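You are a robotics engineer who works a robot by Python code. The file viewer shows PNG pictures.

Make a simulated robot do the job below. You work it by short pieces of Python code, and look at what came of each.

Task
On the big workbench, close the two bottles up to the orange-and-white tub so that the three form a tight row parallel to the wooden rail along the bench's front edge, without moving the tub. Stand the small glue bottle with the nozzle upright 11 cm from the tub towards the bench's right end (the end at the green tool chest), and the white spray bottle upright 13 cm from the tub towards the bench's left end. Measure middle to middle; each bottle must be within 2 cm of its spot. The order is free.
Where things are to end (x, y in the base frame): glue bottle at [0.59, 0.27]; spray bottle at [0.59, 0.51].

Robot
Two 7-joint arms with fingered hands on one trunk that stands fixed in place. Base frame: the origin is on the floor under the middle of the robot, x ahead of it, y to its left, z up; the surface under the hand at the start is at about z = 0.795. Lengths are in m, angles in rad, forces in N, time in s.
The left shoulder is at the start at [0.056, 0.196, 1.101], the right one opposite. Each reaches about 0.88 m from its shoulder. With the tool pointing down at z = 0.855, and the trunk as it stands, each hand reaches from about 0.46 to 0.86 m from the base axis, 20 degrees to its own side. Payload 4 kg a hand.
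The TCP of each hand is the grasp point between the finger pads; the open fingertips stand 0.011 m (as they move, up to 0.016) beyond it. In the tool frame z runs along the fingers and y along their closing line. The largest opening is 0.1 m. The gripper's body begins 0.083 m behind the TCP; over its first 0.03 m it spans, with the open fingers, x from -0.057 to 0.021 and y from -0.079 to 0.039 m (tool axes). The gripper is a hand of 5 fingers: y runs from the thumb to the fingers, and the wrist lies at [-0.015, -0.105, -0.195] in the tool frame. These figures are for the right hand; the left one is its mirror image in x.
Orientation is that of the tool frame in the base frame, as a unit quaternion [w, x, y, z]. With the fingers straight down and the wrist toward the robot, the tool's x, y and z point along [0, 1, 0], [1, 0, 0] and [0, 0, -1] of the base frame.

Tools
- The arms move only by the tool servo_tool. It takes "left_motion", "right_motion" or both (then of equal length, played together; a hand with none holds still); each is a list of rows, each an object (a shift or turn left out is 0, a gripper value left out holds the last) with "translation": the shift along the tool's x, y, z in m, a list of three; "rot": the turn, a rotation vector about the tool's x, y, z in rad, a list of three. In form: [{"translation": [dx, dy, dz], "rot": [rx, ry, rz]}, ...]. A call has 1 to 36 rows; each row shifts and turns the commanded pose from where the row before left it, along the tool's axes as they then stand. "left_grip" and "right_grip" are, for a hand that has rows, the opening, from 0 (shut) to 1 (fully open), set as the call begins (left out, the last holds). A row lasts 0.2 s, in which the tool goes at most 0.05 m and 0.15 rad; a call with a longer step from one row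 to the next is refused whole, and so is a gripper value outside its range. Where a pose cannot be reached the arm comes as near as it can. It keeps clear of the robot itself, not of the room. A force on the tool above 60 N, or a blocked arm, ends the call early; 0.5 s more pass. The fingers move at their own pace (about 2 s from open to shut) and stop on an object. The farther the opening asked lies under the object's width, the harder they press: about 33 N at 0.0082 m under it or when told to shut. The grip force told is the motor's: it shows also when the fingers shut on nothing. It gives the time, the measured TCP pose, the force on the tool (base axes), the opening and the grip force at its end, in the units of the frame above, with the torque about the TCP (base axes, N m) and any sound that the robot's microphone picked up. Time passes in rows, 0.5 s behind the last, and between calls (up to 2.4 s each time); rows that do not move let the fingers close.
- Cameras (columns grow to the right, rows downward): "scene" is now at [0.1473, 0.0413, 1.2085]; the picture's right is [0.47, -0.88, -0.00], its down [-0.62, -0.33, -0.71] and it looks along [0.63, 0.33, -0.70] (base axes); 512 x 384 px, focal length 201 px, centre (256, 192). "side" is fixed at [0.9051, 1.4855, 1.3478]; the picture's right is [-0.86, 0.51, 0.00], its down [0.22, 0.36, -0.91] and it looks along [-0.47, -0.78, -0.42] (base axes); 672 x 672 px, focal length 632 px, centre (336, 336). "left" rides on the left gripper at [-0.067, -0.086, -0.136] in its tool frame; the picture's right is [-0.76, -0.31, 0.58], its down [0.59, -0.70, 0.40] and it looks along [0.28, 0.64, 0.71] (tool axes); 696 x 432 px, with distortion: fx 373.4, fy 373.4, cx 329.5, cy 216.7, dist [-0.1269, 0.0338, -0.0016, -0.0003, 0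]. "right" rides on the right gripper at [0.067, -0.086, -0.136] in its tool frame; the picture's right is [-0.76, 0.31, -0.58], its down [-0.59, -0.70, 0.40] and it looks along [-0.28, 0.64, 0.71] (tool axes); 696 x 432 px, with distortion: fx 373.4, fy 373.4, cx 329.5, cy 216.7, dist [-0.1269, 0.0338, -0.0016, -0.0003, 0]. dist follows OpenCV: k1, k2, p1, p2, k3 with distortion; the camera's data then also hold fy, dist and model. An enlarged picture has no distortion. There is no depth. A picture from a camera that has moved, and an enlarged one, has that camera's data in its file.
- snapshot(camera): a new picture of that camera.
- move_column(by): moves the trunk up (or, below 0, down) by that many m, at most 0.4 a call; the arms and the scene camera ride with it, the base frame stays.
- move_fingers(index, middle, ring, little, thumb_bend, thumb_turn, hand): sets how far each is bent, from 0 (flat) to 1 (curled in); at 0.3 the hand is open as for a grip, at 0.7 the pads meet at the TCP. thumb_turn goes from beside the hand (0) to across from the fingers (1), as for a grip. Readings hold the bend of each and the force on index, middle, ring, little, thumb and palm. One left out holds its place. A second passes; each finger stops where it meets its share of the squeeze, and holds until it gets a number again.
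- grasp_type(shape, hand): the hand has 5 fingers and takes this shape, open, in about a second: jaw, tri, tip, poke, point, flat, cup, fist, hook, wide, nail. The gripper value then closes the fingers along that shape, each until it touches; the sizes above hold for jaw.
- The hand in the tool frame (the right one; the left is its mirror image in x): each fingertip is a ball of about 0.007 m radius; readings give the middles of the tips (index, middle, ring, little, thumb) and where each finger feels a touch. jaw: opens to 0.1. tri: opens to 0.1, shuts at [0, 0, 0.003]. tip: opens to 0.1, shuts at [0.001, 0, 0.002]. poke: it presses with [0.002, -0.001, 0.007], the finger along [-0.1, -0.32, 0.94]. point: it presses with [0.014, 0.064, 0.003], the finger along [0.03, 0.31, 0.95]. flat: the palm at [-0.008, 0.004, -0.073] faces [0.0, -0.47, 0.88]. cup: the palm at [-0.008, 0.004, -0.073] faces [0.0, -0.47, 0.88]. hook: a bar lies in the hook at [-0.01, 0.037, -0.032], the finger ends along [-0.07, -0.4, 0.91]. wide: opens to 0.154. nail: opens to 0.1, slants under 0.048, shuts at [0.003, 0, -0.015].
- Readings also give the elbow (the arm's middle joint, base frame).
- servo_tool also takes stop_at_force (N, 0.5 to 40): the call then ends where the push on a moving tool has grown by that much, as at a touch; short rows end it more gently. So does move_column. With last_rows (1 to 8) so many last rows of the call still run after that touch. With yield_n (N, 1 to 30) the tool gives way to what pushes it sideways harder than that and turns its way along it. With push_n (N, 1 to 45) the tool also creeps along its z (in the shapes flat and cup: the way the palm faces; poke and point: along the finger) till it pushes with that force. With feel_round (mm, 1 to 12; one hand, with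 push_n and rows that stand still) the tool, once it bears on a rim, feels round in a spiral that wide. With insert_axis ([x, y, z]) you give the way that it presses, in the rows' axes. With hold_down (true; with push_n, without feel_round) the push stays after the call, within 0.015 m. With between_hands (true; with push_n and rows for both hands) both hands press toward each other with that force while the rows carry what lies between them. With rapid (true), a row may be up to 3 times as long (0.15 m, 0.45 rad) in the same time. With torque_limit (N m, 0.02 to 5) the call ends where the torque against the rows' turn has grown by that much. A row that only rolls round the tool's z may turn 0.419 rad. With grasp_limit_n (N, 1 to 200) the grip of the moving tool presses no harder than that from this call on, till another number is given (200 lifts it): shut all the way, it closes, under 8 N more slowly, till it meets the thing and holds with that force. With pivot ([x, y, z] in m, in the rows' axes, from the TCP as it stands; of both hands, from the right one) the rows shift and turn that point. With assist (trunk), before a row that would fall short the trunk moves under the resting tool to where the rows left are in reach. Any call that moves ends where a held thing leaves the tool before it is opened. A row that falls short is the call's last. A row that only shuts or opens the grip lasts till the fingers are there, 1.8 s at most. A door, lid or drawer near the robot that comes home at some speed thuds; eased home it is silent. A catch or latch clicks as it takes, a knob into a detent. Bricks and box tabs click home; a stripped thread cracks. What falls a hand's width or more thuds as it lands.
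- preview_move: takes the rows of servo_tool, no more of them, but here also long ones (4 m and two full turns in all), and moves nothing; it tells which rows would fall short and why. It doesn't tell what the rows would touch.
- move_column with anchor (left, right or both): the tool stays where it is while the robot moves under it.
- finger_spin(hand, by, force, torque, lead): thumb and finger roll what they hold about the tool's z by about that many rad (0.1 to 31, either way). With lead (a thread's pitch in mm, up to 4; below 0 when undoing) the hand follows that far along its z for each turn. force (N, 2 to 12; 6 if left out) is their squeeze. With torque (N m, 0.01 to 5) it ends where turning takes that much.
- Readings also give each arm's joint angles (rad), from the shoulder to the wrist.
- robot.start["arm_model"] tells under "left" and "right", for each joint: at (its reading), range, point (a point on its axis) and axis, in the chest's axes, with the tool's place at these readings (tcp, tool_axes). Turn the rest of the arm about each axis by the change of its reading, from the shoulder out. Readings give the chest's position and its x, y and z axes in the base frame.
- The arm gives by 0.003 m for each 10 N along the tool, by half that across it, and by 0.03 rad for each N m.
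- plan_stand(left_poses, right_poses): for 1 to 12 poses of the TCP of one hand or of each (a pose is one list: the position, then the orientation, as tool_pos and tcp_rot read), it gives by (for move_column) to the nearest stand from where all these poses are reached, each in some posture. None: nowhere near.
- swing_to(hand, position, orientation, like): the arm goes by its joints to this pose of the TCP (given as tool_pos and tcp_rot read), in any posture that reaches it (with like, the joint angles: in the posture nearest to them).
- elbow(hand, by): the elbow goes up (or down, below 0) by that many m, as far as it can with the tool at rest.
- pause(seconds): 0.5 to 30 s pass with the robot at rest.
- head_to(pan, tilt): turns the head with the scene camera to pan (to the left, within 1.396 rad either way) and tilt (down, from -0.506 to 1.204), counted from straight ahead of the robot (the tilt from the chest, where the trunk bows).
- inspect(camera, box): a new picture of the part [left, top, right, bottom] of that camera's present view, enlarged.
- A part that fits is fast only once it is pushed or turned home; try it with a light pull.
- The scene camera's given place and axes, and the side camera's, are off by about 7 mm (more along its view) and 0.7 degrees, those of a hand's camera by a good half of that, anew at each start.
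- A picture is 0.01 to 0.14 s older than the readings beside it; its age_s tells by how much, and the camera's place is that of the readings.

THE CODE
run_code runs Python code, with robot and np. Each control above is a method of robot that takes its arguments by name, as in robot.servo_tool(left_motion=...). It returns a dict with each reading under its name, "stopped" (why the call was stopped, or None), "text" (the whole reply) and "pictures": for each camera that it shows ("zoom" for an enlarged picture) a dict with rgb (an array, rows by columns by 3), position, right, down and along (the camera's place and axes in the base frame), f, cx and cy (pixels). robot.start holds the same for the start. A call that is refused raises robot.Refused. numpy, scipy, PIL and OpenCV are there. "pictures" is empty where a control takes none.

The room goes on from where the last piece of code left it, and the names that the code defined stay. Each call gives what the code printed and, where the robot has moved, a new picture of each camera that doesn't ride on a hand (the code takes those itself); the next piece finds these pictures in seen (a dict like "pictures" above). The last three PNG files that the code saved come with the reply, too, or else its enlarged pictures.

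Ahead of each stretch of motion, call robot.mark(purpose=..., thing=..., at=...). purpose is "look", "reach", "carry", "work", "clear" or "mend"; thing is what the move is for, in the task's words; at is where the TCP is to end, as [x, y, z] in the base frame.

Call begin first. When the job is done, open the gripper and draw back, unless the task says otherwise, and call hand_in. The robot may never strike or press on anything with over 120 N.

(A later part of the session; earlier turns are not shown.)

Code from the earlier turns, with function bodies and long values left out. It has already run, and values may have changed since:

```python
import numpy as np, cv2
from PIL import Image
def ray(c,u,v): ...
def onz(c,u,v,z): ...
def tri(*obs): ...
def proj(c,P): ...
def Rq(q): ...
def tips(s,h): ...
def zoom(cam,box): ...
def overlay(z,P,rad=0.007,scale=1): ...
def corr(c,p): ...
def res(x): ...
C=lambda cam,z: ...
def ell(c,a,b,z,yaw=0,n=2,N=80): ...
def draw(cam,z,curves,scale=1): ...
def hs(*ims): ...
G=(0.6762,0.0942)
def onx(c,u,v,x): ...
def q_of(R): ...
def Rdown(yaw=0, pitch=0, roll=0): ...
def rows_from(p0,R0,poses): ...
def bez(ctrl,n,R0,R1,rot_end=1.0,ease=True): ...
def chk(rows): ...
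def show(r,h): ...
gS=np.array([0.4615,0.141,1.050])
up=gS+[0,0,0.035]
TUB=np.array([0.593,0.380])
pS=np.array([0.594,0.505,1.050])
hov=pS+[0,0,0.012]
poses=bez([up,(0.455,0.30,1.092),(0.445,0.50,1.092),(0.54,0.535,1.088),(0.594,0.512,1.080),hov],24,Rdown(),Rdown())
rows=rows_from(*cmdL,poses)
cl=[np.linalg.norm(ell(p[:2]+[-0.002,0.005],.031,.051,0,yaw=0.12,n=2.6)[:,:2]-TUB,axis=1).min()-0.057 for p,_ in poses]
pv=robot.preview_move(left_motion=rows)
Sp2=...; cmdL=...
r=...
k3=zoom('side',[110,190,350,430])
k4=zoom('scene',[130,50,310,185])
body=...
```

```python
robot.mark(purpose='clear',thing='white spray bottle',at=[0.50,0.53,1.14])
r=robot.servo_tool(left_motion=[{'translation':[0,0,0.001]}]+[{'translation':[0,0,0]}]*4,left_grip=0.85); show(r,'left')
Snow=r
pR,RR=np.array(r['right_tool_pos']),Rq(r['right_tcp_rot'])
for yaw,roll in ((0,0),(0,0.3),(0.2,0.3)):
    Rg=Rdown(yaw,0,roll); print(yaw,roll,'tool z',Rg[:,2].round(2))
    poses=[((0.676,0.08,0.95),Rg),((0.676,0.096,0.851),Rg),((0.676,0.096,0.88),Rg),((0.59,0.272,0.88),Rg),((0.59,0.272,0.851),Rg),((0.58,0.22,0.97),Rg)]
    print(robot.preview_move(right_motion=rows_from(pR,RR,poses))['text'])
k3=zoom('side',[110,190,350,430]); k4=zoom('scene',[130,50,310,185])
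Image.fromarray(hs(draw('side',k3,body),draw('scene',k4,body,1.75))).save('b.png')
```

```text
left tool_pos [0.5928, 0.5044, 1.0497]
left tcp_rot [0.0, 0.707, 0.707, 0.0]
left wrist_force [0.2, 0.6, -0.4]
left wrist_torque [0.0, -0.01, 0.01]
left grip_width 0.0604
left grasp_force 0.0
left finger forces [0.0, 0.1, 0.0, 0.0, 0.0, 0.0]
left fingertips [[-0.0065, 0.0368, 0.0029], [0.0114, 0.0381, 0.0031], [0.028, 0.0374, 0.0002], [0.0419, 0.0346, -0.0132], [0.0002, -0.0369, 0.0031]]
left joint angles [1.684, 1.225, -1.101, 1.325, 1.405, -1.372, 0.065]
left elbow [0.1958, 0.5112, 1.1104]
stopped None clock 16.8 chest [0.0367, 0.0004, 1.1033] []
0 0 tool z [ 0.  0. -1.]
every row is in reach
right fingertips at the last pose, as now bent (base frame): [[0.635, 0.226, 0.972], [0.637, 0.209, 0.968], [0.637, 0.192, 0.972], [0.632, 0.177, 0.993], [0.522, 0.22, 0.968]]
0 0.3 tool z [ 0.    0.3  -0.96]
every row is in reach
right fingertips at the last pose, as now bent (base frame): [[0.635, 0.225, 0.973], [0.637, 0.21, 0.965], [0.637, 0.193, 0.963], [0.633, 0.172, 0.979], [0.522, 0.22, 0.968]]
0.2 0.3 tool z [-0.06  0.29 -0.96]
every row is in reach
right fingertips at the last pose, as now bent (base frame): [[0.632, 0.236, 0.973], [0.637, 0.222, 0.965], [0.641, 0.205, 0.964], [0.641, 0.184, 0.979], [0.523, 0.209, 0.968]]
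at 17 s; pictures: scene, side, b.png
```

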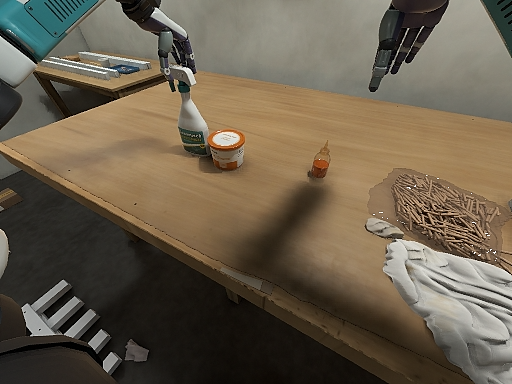

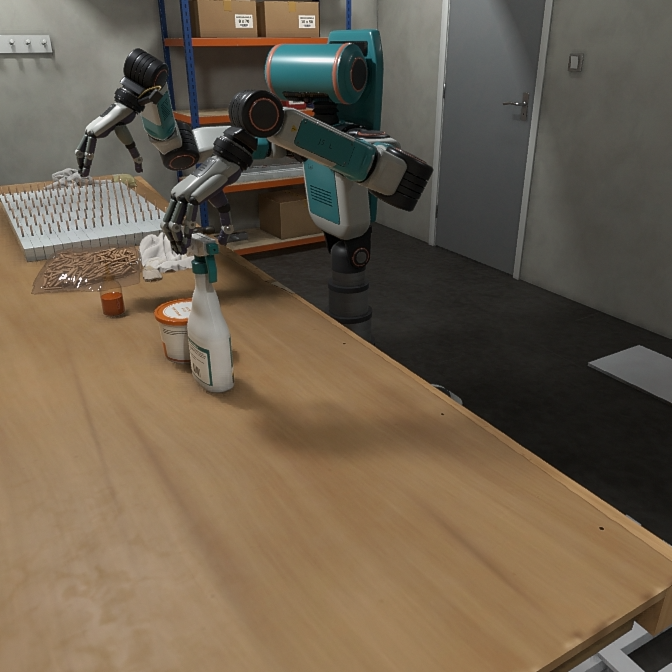

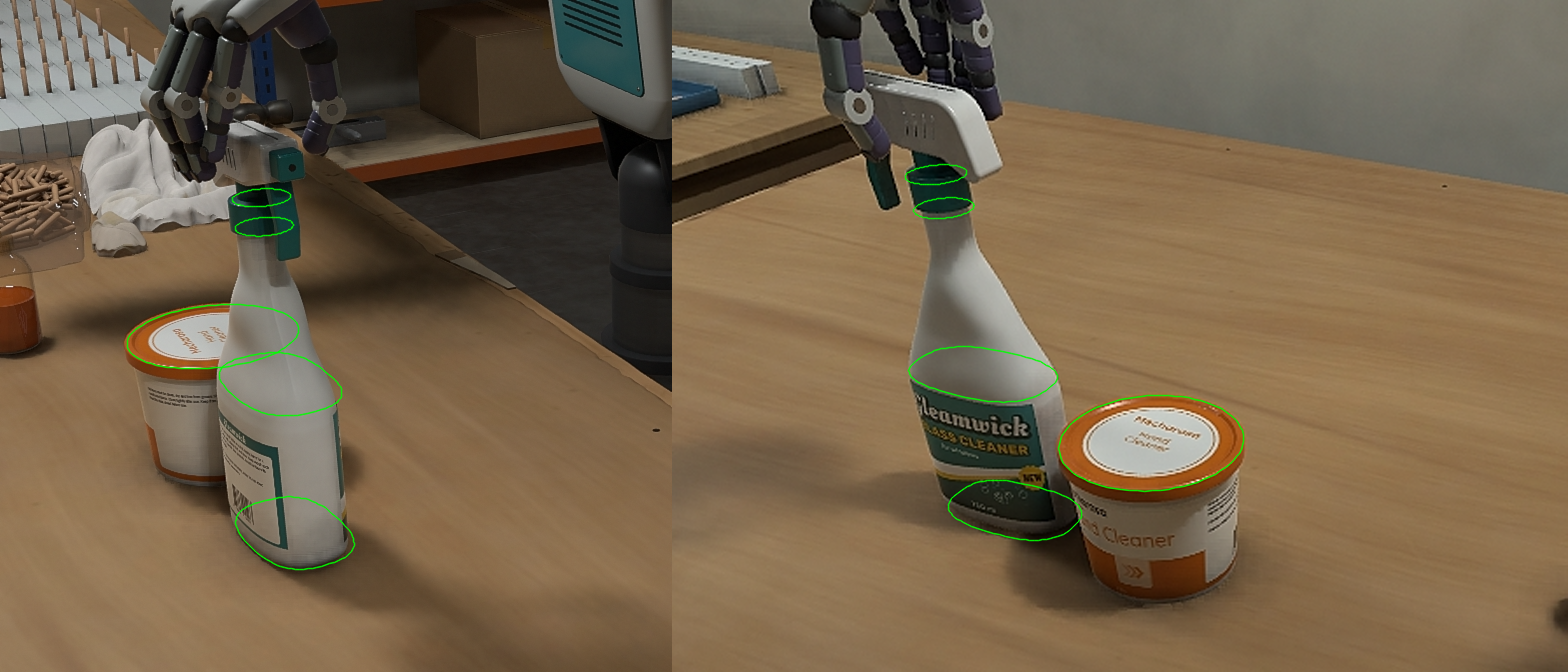

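```python
p0=np.array([0.594,0.505,1.0497]); home=np.array([0.50,0.54,1.14])
poses=bez([p0,p0+[0,0,0.075],(0.57,0.52,1.14),home],8,Rdown(),Rdown())
rowsL=rows_from(p0,Rdown(),poses); print(chk(rowsL)); print(np.array([p for p,_ in poses]).round(3))
pv=robot.preview_move(left_motion=rowsL); print(pv['text'])
assert 'every row is in reach' in pv['text']
r=robot.servo_tool(left_motion=rowsL); show(r,'left')
Rg=Rdown(0.1,0,0.3)
gG=np.array([G[0],G[1],0.850])+0.002*np.array([-np.sin(0.1),np.cos(0.1),0])
pR,RR=np.array(r['right_tool_pos']),Rq(r['right_tcp_rot'])
poses=bez([pR,(0.66,0.055,1.03),gG-0.10*Rg[:,2],gG],13,RR,Rg,rot_end=0.75)
rowsR=rows_from(pR,RR,poses); print(chk(rowsR)); print(np.array([p for p,_ in poses]).round(3))
pv=robot.preview_move(right_motion=rowsR); print(pv['text'])
assert 'every row is in reach' in pv['text']
robot.mark(purpose='reach',thing='glue bottle',at=gG.tolist())
r=robot.servo_tool(right_motion=rowsR,right_grip=0.85); show(r,'right'); cmdR=(gG,Rg)
sr2=robot.snapshot(camera='right')['pictures']['right']
gc=[ell(G,.0235,.0235,z) for z in (0.795,0.8346,0.857)]+[ell(G,.0135,.0135,0.885)]
k3=zoom('side',[55,210,175,330]); k4=zoom('scene',[260,100,380,190])
Image.fromarray(draw('right',sr2,gc,1.5)).save('a.png')
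Image.fromarray(hs(draw('side',k3,gc),draw('scene',k4,gc,1.75))).save('b.png')
```

```text
(np.float64(0.0304), np.float64(0.0))
[[0.594 0.505 1.056]
 [0.593 0.506 1.073]
 [0.588 0.508 1.098]
 [0.573 0.515 1.123]
 [0.547 0.525 1.136]
 [0.522 0.533 1.139]
 [0.506 0.538 1.14 ]
 [0.5   0.54  1.14 ]]
every row is in reach
left fingertips at the last pose, as now bent (base frame): [[0.547, 0.533, 1.138], [0.549, 0.55, 1.136], [0.547, 0.567, 1.139], [0.543, 0.581, 1.156], [0.45, 0.539, 1.137]]
left tool_pos [0.4988, 0.5388, 1.1398]
left tcp_rot [0.001, 0.707, 0.707, 0.0]
left wrist_force [-0.1, 0.0, -1.3]
left wrist_torque [-0.01, 0.03, -0.02]
left grip_width 0.0845
left grasp_force 0.0
left finger forces [0.0, 0.0, 0.0, 0.1, 0.1, 0.0]
left fingertips [[-0.0066, 0.0497, 0.0023], [0.0107, 0.0504, 0.0037], [0.0278, 0.0501, 0.0018], [0.0431, 0.0493, -0.0183], [0.0006, -0.0505, 0.0032]]
left joint angles [1.827, 1.354, -0.979, 1.395, 1.452, -1.642, 0.003]
left elbow [0.1524, 0.524, 1.1305]
stopped None clock 19.4 chest [0.0369, 0.0003, 1.1033] []
(np.float64(0.0317), np.float64(0.051))
[[0.624 0.037 1.094]
 [0.629 0.04  1.084]
 [0.637 0.044 1.068]
 [0.646 0.049 1.047]
 [0.655 0.054 1.021]
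 [0.663 0.061 0.992]
 [0.669 0.067 0.961]
 [0.673 0.074 0.932]
 [0.675 0.081 0.905]
 [0.676 0.087 0.882]
 [0.676 0.092 0.864]
 [0.676 0.095 0.854]
 [0.676 0.096 0.85 ]]
every row is in reach
right fingertips at the last pose, as now bent (base frame): [[0.731, 0.106, 0.852], [0.735, 0.091, 0.843], [0.737, 0.074, 0.842], [0.735, 0.053, 0.857], [0.62, 0.09, 0.847]]
right tool_pos [0.6772, 0.0937, 0.8503]
right tcp_rot [-0.11, 0.663, 0.734, 0.099]
right wrist_force [-0.1, -1.6, 0.1]
right wrist_torque [0.03, 0.0, 0.01]
right grip_width 0.0786
right grasp_force 0.1
right finger forces [0.0, 0.0, 0.1, 0.0, 0.0, 0.0]
right fingertips [[0.0057, 0.0485, 0.0029], [-0.0109, 0.0488, 0.0044], [-0.0271, 0.0517, 0.0008], [-0.043, 0.0479, -0.0182], [0.0, -0.0508, 0.0036]]
right joint angles [1.281, 0.162, -1.098, 1.271, 0.723, -1.175, 0.976]
right elbow [0.3762, -0.2221, 0.9757]
stopped None clock 23.1 chest [0.0371, 0.0003, 1.1037] []
at 23 s; pictures: scene, side, a.png, b.png
```

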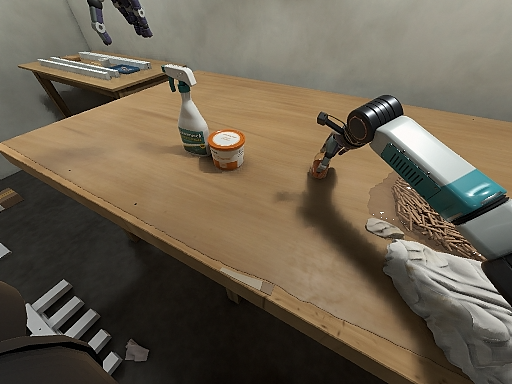

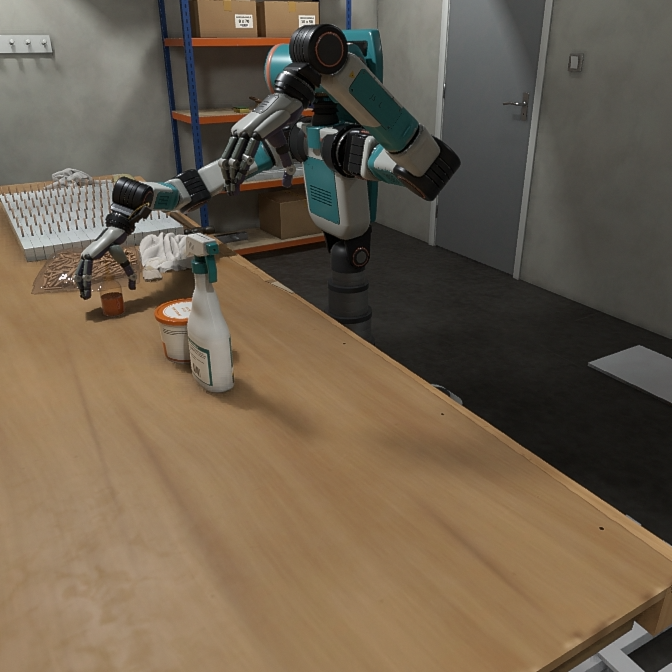

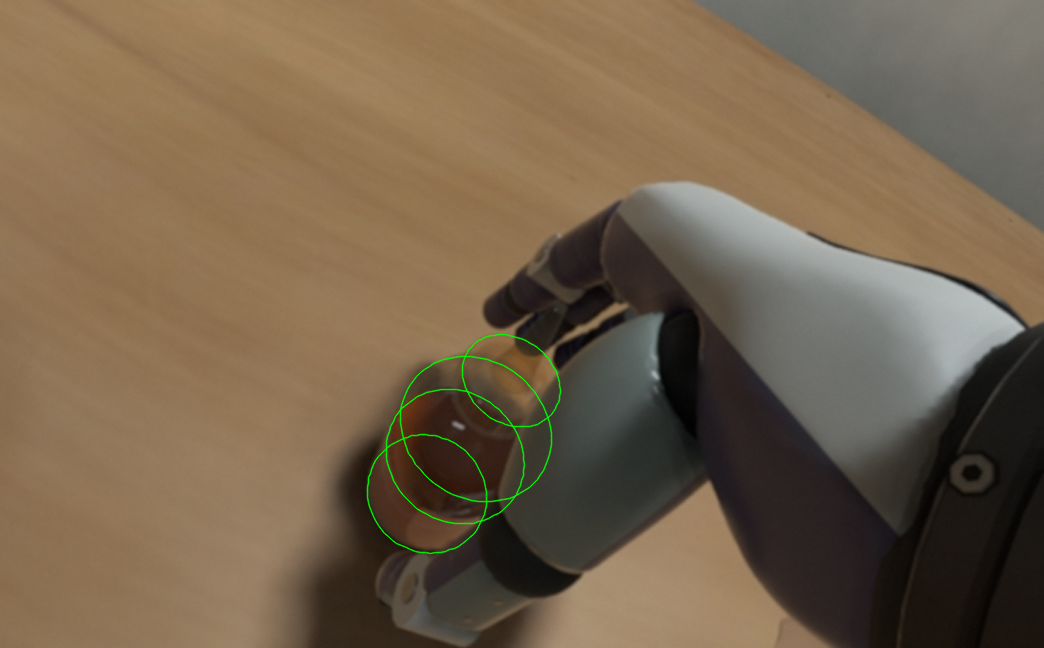

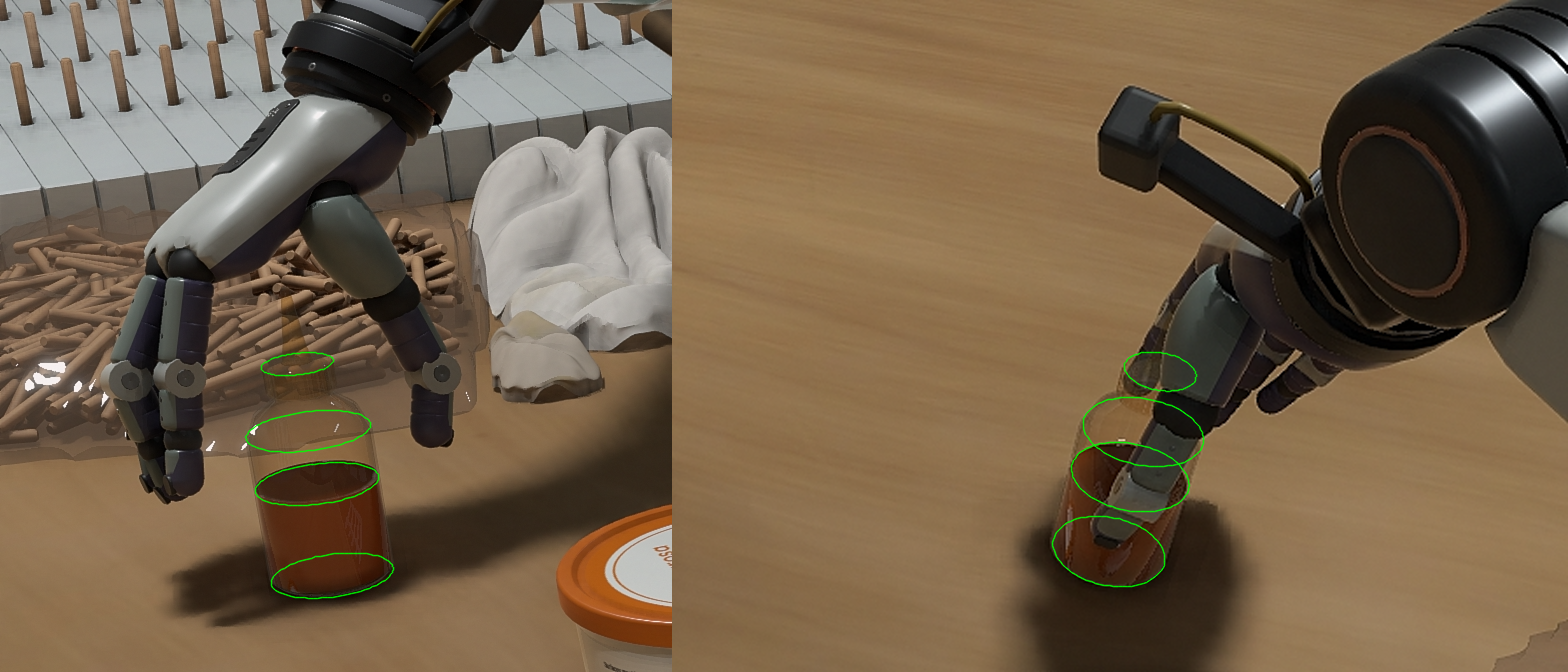

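```python
r=robot.servo_tool(right_motion=[{'translation':[0,0,0]}],right_grip=0.0,grasp_limit_n=8); show(r,'right'); print(r.get('right_touch'))
sr2=robot.snapshot(camera='right')['pictures']['right']
k3=zoom('side',[55,210,175,330]); k4=zoom('scene',[260,100,380,190])
Image.fromarray(draw('right',sr2,gc,1.5)).save('a.png')
Image.fromarray(hs(draw('side',k3,gc),draw('scene',k4,gc,1.75))).save('b.png')
```

```text
right tool_pos [0.6769, 0.0949, 0.8507]
right tcp_rot [-0.109, 0.662, 0.735, 0.1]
right wrist_force [-1.4, 0.2, 1.9]
right wrist_torque [-0.02, 0.01, 0.01]
right grip_width 0.0376
right grasp_force 6.0
right finger forces [4.7, 3.0, 0.1, 0.0, 8.3, 0.0]
right fingertips [[0.0069, 0.0219, 0.0041], [-0.0109, 0.0234, 0.0038], [-0.0274, 0.0163, 0.0013], [-0.043, 0.0255, -0.0109], [-0.0003, -0.0342, 0.0034]]
right joint angles [1.279, 0.164, -1.096, 1.274, 0.723, -1.175, 0.976]
right elbow [0.3757, -0.226, 0.9719]
stopped None clock 27.8 chest [0.0364, 0.0004, 1.1036] []
[[0.0066, 0.0173, 0.0027], [-0.0093, 0.0179, 0.0037], None, None, [-0.001, -0.0289, 0.0028]]
at 28 s; pictures: scene, side, a.png, b.png
```

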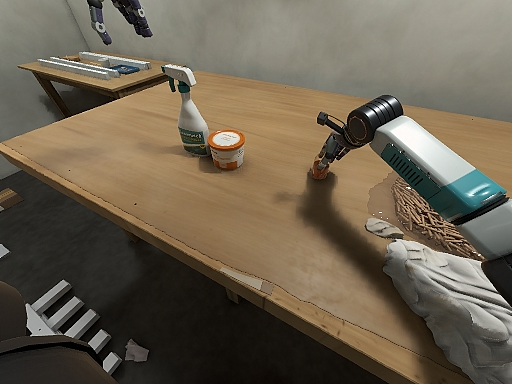

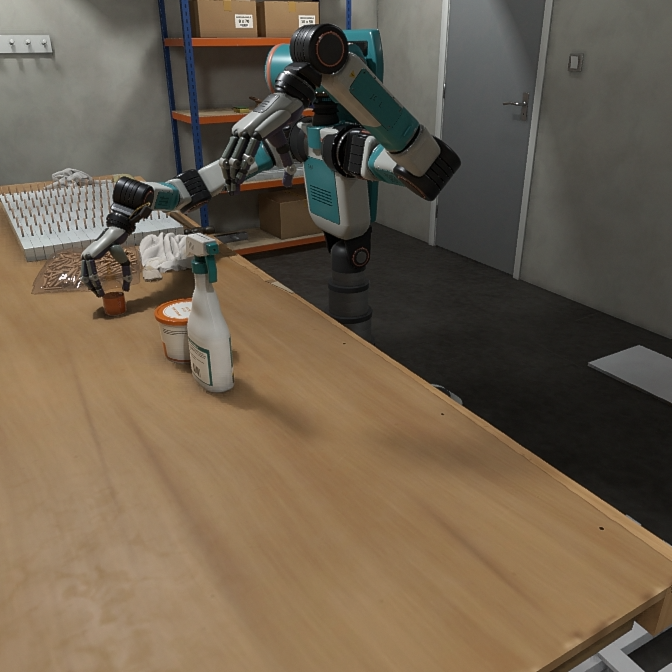

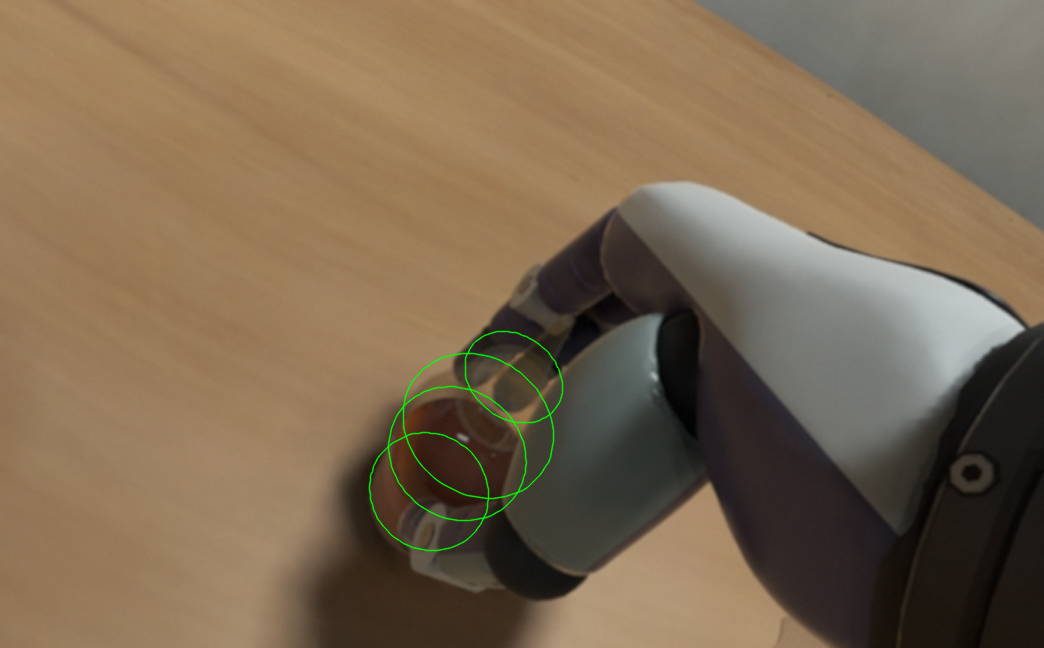

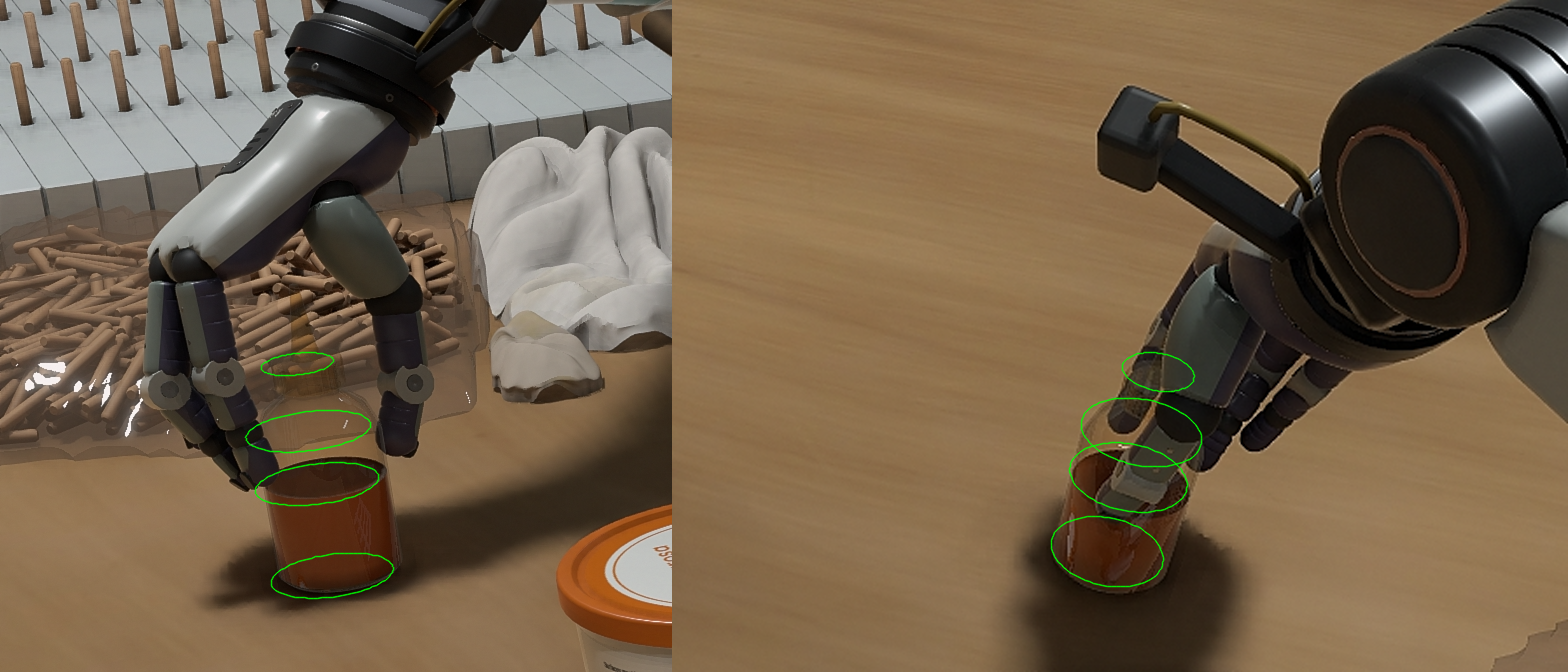

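```python
pG=np.array([0.5965,0.272,0.850]); hovG=pG+[0,0,0.010]
poses=bez([gG,gG+[0,0,0.05],(0.636,0.184,0.90),pG+[0,0,0.05],hovG],15,Rg,Rg)
rows=rows_from(*cmdR,poses); print(chk(rows)); print(np.array([p for p,_ in poses]).round(3))
pv=robot.preview_move(right_motion=rows); print(pv['text'])
assert 'every row is in reach' in pv['text']
robot.mark(purpose='carry',thing='glue bottle',at=pG.tolist())
r=robot.servo_tool(right_motion=rows); cmdR=(hovG,Rg); show(r,'right'); print(r.get('right_touch'))
G2=(0.591,0.270)
gc=[ell(G2,.0235,.0235,z+0.01) for z in (0.795,0.8346,0.857)]+[ell(G2,.0135,.0135,0.895),ell(TUB,.057,.057,0.886)]
sr2=robot.snapshot(camera='right')['pictures']['right']
k3=zoom('side',[100,225,240,365]); k4=zoom('scene',[195,105,325,200])
Image.fromarray(draw('right',sr2,gc,1.5)).save('a.png')
Image.fromarray(hs(draw('side',k3,gc),draw('scene',k4,gc,1.75))).save('b.png')
```

```text
(np.float64(0.0252), np.float64(0.0))
[[0.676 0.096 0.853]
 [0.676 0.097 0.86 ]
 [0.674 0.1   0.872]
 [0.67  0.11  0.886]
 [0.662 0.126 0.895]
 [0.653 0.147 0.899]
 [0.643 0.169 0.9  ]
 [0.632 0.192 0.9  ]
 [0.622 0.215 0.899]
 [0.613 0.236 0.897]
 [0.605 0.253 0.891]
 [0.599 0.266 0.882]
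 [0.597 0.271 0.87 ]
 [0.597 0.272 0.863]
 [0.596 0.272 0.86 ]]
every row is in reach
right fingertips at the last pose, as now bent (base frame): [[0.619, 0.28, 0.858], [0.622, 0.263, 0.852], [0.616, 0.247, 0.851], [0.628, 0.229, 0.857], [0.564, 0.268, 0.856]]
right tool_pos [0.5966, 0.2687, 0.859]
right tcp_rot [-0.109, 0.662, 0.735, 0.099]
right wrist_force [0.4, 0.7, -0.6]
right wrist_torque [0.02, 0.0, 0.01]
right grip_width 0.0346
right grasp_force 8.2
right finger forces [5.7, 3.8, 0.0, 0.1, 9.2, 0.0]
right fingertips [[0.0062, 0.0213, 0.0044], [-0.0112, 0.0216, 0.0038], [-0.027, 0.0151, 0.001], [-0.0431, 0.0166, -0.0118], [-0.0003, -0.0342, 0.0034]]
right joint angles [1.508, -0.166, -1.494, 1.141, 0.808, -1.134, 1.415]
right elbow [0.3864, -0.1104, 1.0395]
stopped None clock 31.3 chest [0.0368, 0.0005, 1.1035] []
[[0.0046, 0.0164, 0.0029], [-0.0094, 0.0173, 0.0036], None, None, [-0.0007, -0.0291, 0.0025]]
at 31 s; pictures: scene, side, a.png, b.png
```

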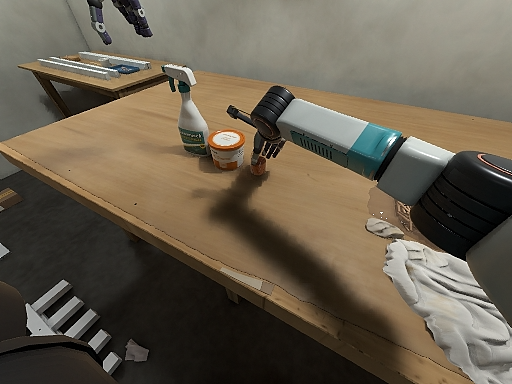

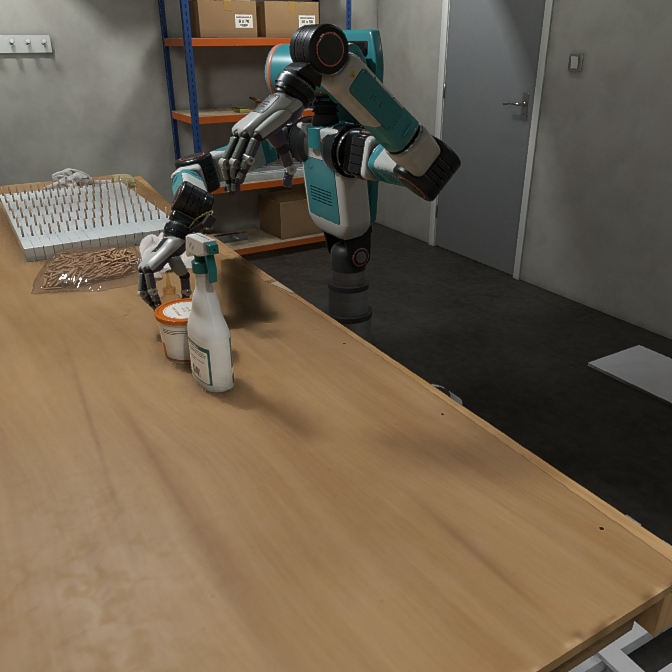

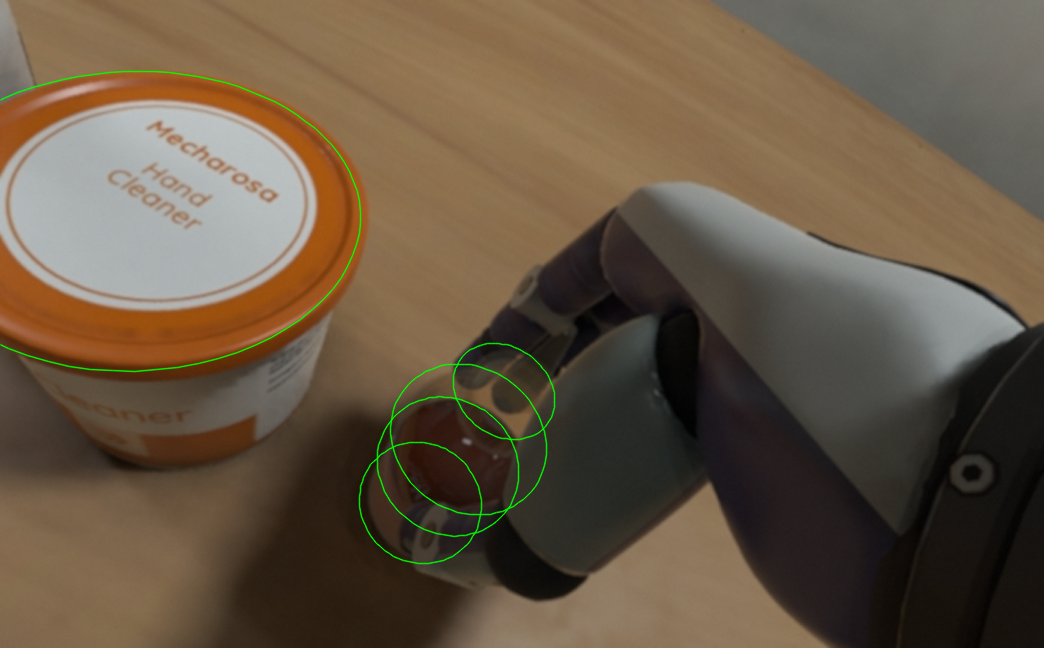

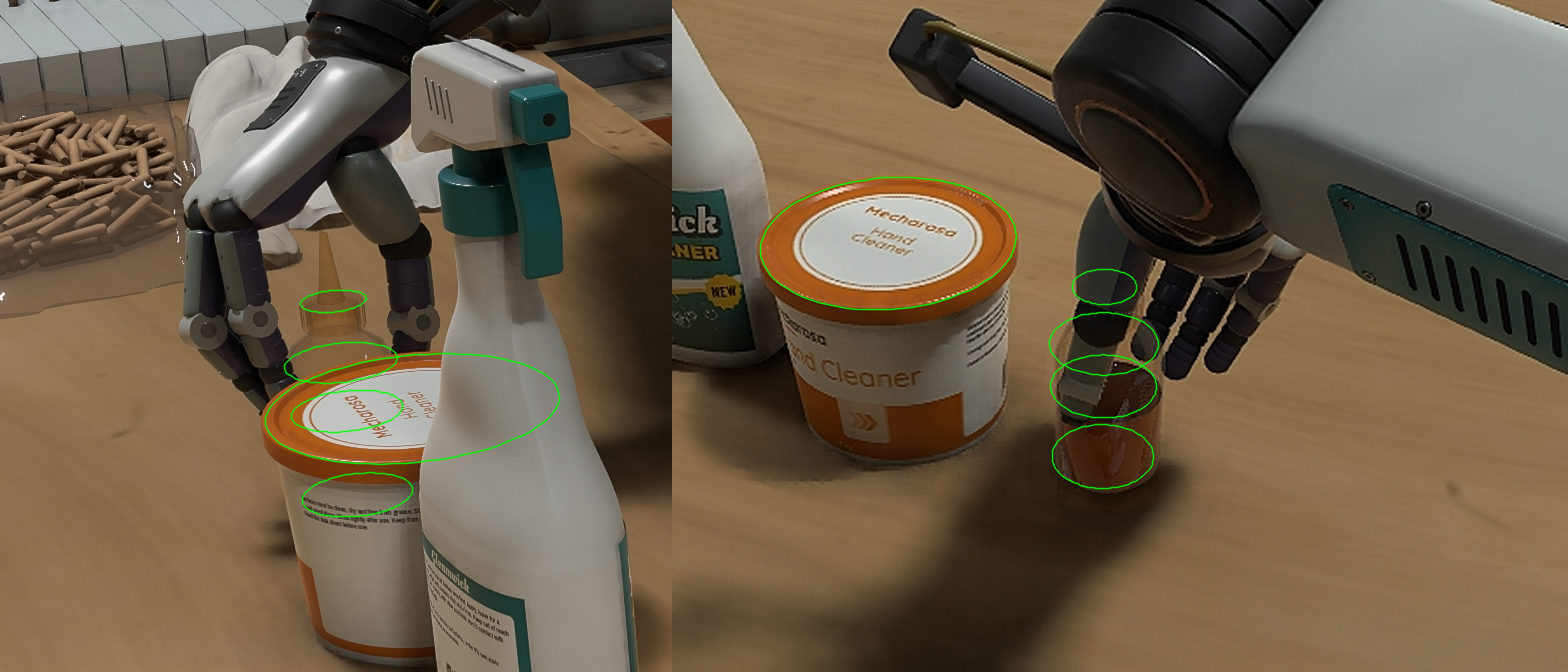

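```python
poses=[(hovG+[0,0.001,-0.003],Rg),(hovG+[0,0.002,-0.006],Rg)]+[(hovG+[0,0.002,-0.006-0.0015*i],Rg) for i in range(1,5)]
r=robot.servo_tool(right_motion=rows_from(*cmdR,poses),stop_at_force=2.5); show(r,'right'); print(r.get('right_touch'))
gc=[ell(G2,.0235,.0235,z) for z in (0.795,0.8346,0.857)]+[ell(G2,.0135,.0135,0.885),ell(TUB,.057,.057,0.886)]
sr2=robot.snapshot(camera='right')['pictures']['right']
k3=zoom('side',[100,225,240,365]); k4=zoom('scene',[195,105,325,200])
Image.fromarray(draw('right',sr2,gc,1.5)).save('a.png')
Image.fromarray(hs(draw('side',k3,gc),draw('scene',k4,gc,1.75))).save('b.png')
```

```text
right tool_pos [0.5986, 0.2706, 0.8516]
right tcp_rot [-0.109, 0.662, 0.735, 0.099]
right wrist_force [0.2, 0.1, -0.5]
right wrist_torque [-0.03, 0.03, 0.01]
right grip_width 0.035
right grasp_force 8.1
right finger forces [5.7, 3.8, 0.0, 0.0, 9.2, 0.0]
right fingertips [[0.0062, 0.0213, 0.0044], [-0.0112, 0.0216, 0.0038], [-0.027, 0.0151, 0.001], [-0.0431, 0.0166, -0.0118], [0.0007, -0.0345, 0.0025]]
right joint angles [1.494, -0.173, -1.497, 1.126, 0.796, -1.124, 1.412]
right elbow [0.3837, -0.1052, 1.0367]
stopped stopped in row 6 (right hand): the force on the tool changed by as much as was asked; the commanded pose now lies on the row's line, as far along as the tool got clock 33.1 chest [0.0367, 0.0004, 1.1034] []
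[[0.0051, 0.0174, 0.0033], [-0.0103, 0.017, 0.0043], None, None, [-0.0007, -0.029, 0.003]]
at 33 s; pictures: scene, side, a.png, b.png
```

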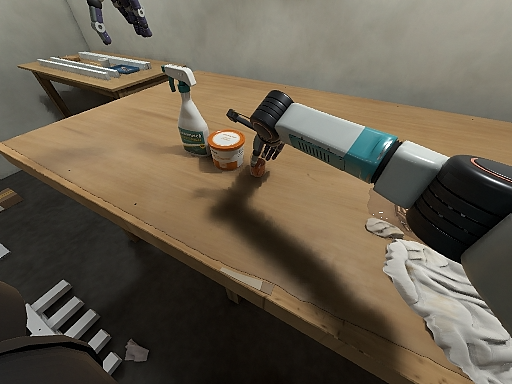

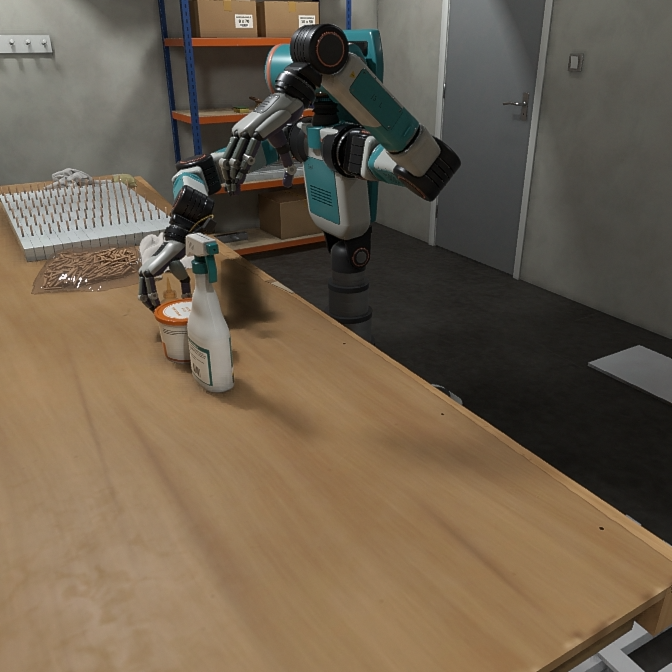

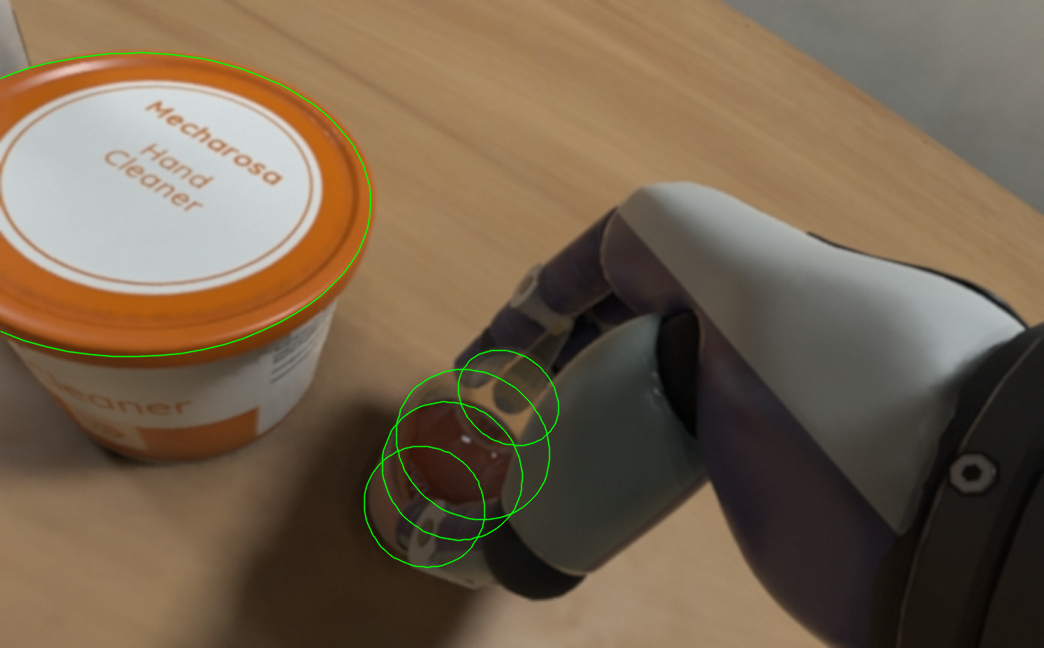

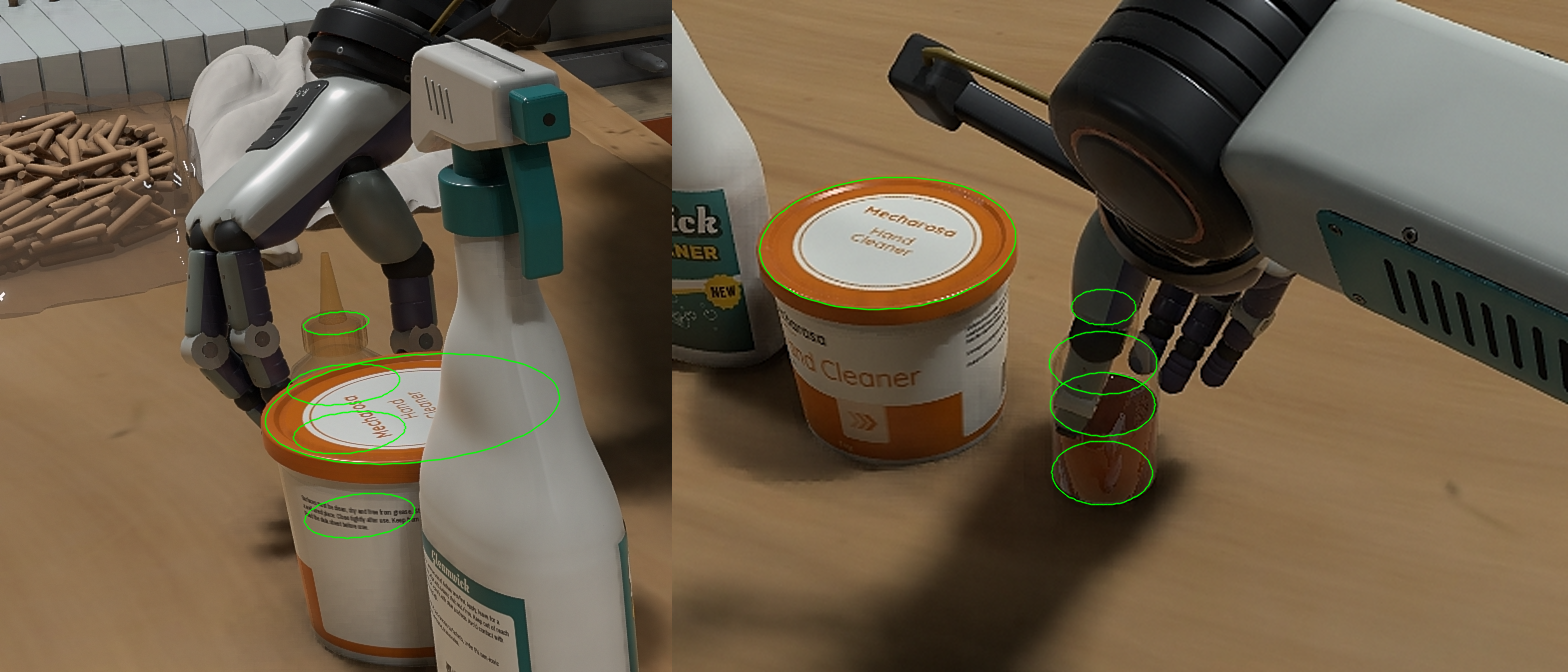

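```python
endR=np.array([0.56,0.12,1.02])
robot.mark(purpose='clear',thing='glue bottle',at=endR.tolist())
r=robot.servo_tool(right_motion=[{'translation':[0,0,0]}]*5,right_grip=0.9); show(r,'right')
assert r['right_grip_width']>0.06 and max(r['right_finger forces'])<0.6
p0=np.array(r['right_tool_pos'])
poses=bez([p0,p0-0.11*Rg[:,2],(0.585,0.19,1.0),endR],11,Rg,Rg)
rows=rows_from(p0,Rg,poses); print(chk(rows)); print(np.array([p for p,_ in poses]).round(3))
pv=robot.preview_move(right_motion=rows); print(pv['text'])
assert 'every row is in reach' in pv['text']
r=robot.servo_tool(right_motion=rows); show(r,'right')
allc=gc+body
k3=zoom('side',[110,220,290,400]); k4=zoom('scene',[140,55,310,185])
sr2=robot.snapshot(camera='right')['pictures']['right']; sl2=robot.snapshot(camera='left')['pictures']['left']
Image.fromarray(hs(draw('left',sl2,allc),draw('right',sr2,allc))).save('a.png')
Image.fromarray(hs(draw('side',k3,allc),draw('scene',k4,allc,1.75))).save('b.png')
Image.fromarray(hs(k3['rgb'],cv2.resize(k4['rgb'],None,fx=1.75,fy=1.75))).save('c.png')
```

```text
right tool_pos [0.5975, 0.2731, 0.8496]
right tcp_rot [-0.109, 0.662, 0.735, 0.099]
right wrist_force [-0.2, -0.2, 0.3]
right wrist_torque [-0.02, -0.02, -0.01]
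right grip_width 0.0896
right grasp_force 0.1
right finger forces [0.0, 0.0, 0.0, 0.0, 0.0, 0.0]
right fingertips [[0.0071, 0.0511, 0.002], [-0.011, 0.0517, 0.0029], [-0.0266, 0.0528, 0.0005], [-0.0435, 0.0503, -0.0186], [0.0002, -0.0527, 0.0032]]
right joint angles [1.492, -0.178, -1.496, 1.119, 0.796, -1.122, 1.41]
right elbow [0.3811, -0.1033, 1.0368]
stopped None clock 36.5 chest [0.0368, 0.0005, 1.1035] []
(np.float64(0.0348), np.float64(0.0))
[[0.598 0.272 0.854]
 [0.598 0.267 0.868]
 [0.598 0.259 0.889]
 [0.597 0.246 0.916]
 [0.594 0.229 0.944]
 [0.588 0.207 0.971]
 [0.581 0.182 0.992]
 [0.573 0.158 1.006]
 [0.566 0.138 1.014]
 [0.562 0.125 1.019]
 [0.56  0.12  1.02 ]]
every row is in reach
right fingertips at the last pose, as now bent (base frame): [[0.61, 0.132, 1.022], [0.612, 0.116, 1.014], [0.615, 0.1, 1.013], [0.614, 0.078, 1.027], [0.507, 0.116, 1.018]]
right tool_pos [0.5602, 0.1195, 1.0215]
right tcp_rot [-0.11, 0.663, 0.734, 0.101]
right wrist_force [-0.4, 0.3, -0.7]
right wrist_torque [-0.01, 0.01, 0.02]
right grip_width 0.0896
right grasp_force 0.2
right finger forces [0.1, 0.1, 0.0, 0.0, 0.1, 0.0]
right fingertips [[0.0071, 0.0511, 0.002], [-0.011, 0.0517, 0.0029], [-0.0266, 0.0528, 0.0005], [-0.0428, 0.0509, -0.0185], [0.0002, -0.0527, 0.0032]]
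right joint angles [1.777, 0.29, -1.375, 1.716, 1.105, -1.367, 1.443]
right elbow [0.3918, -0.266, 1.1378]
stopped None clock 39.1 chest [0.0366, -0.0002, 1.103] []
at 39 s; pictures: scene, side, a.png, b.png, c.png
```

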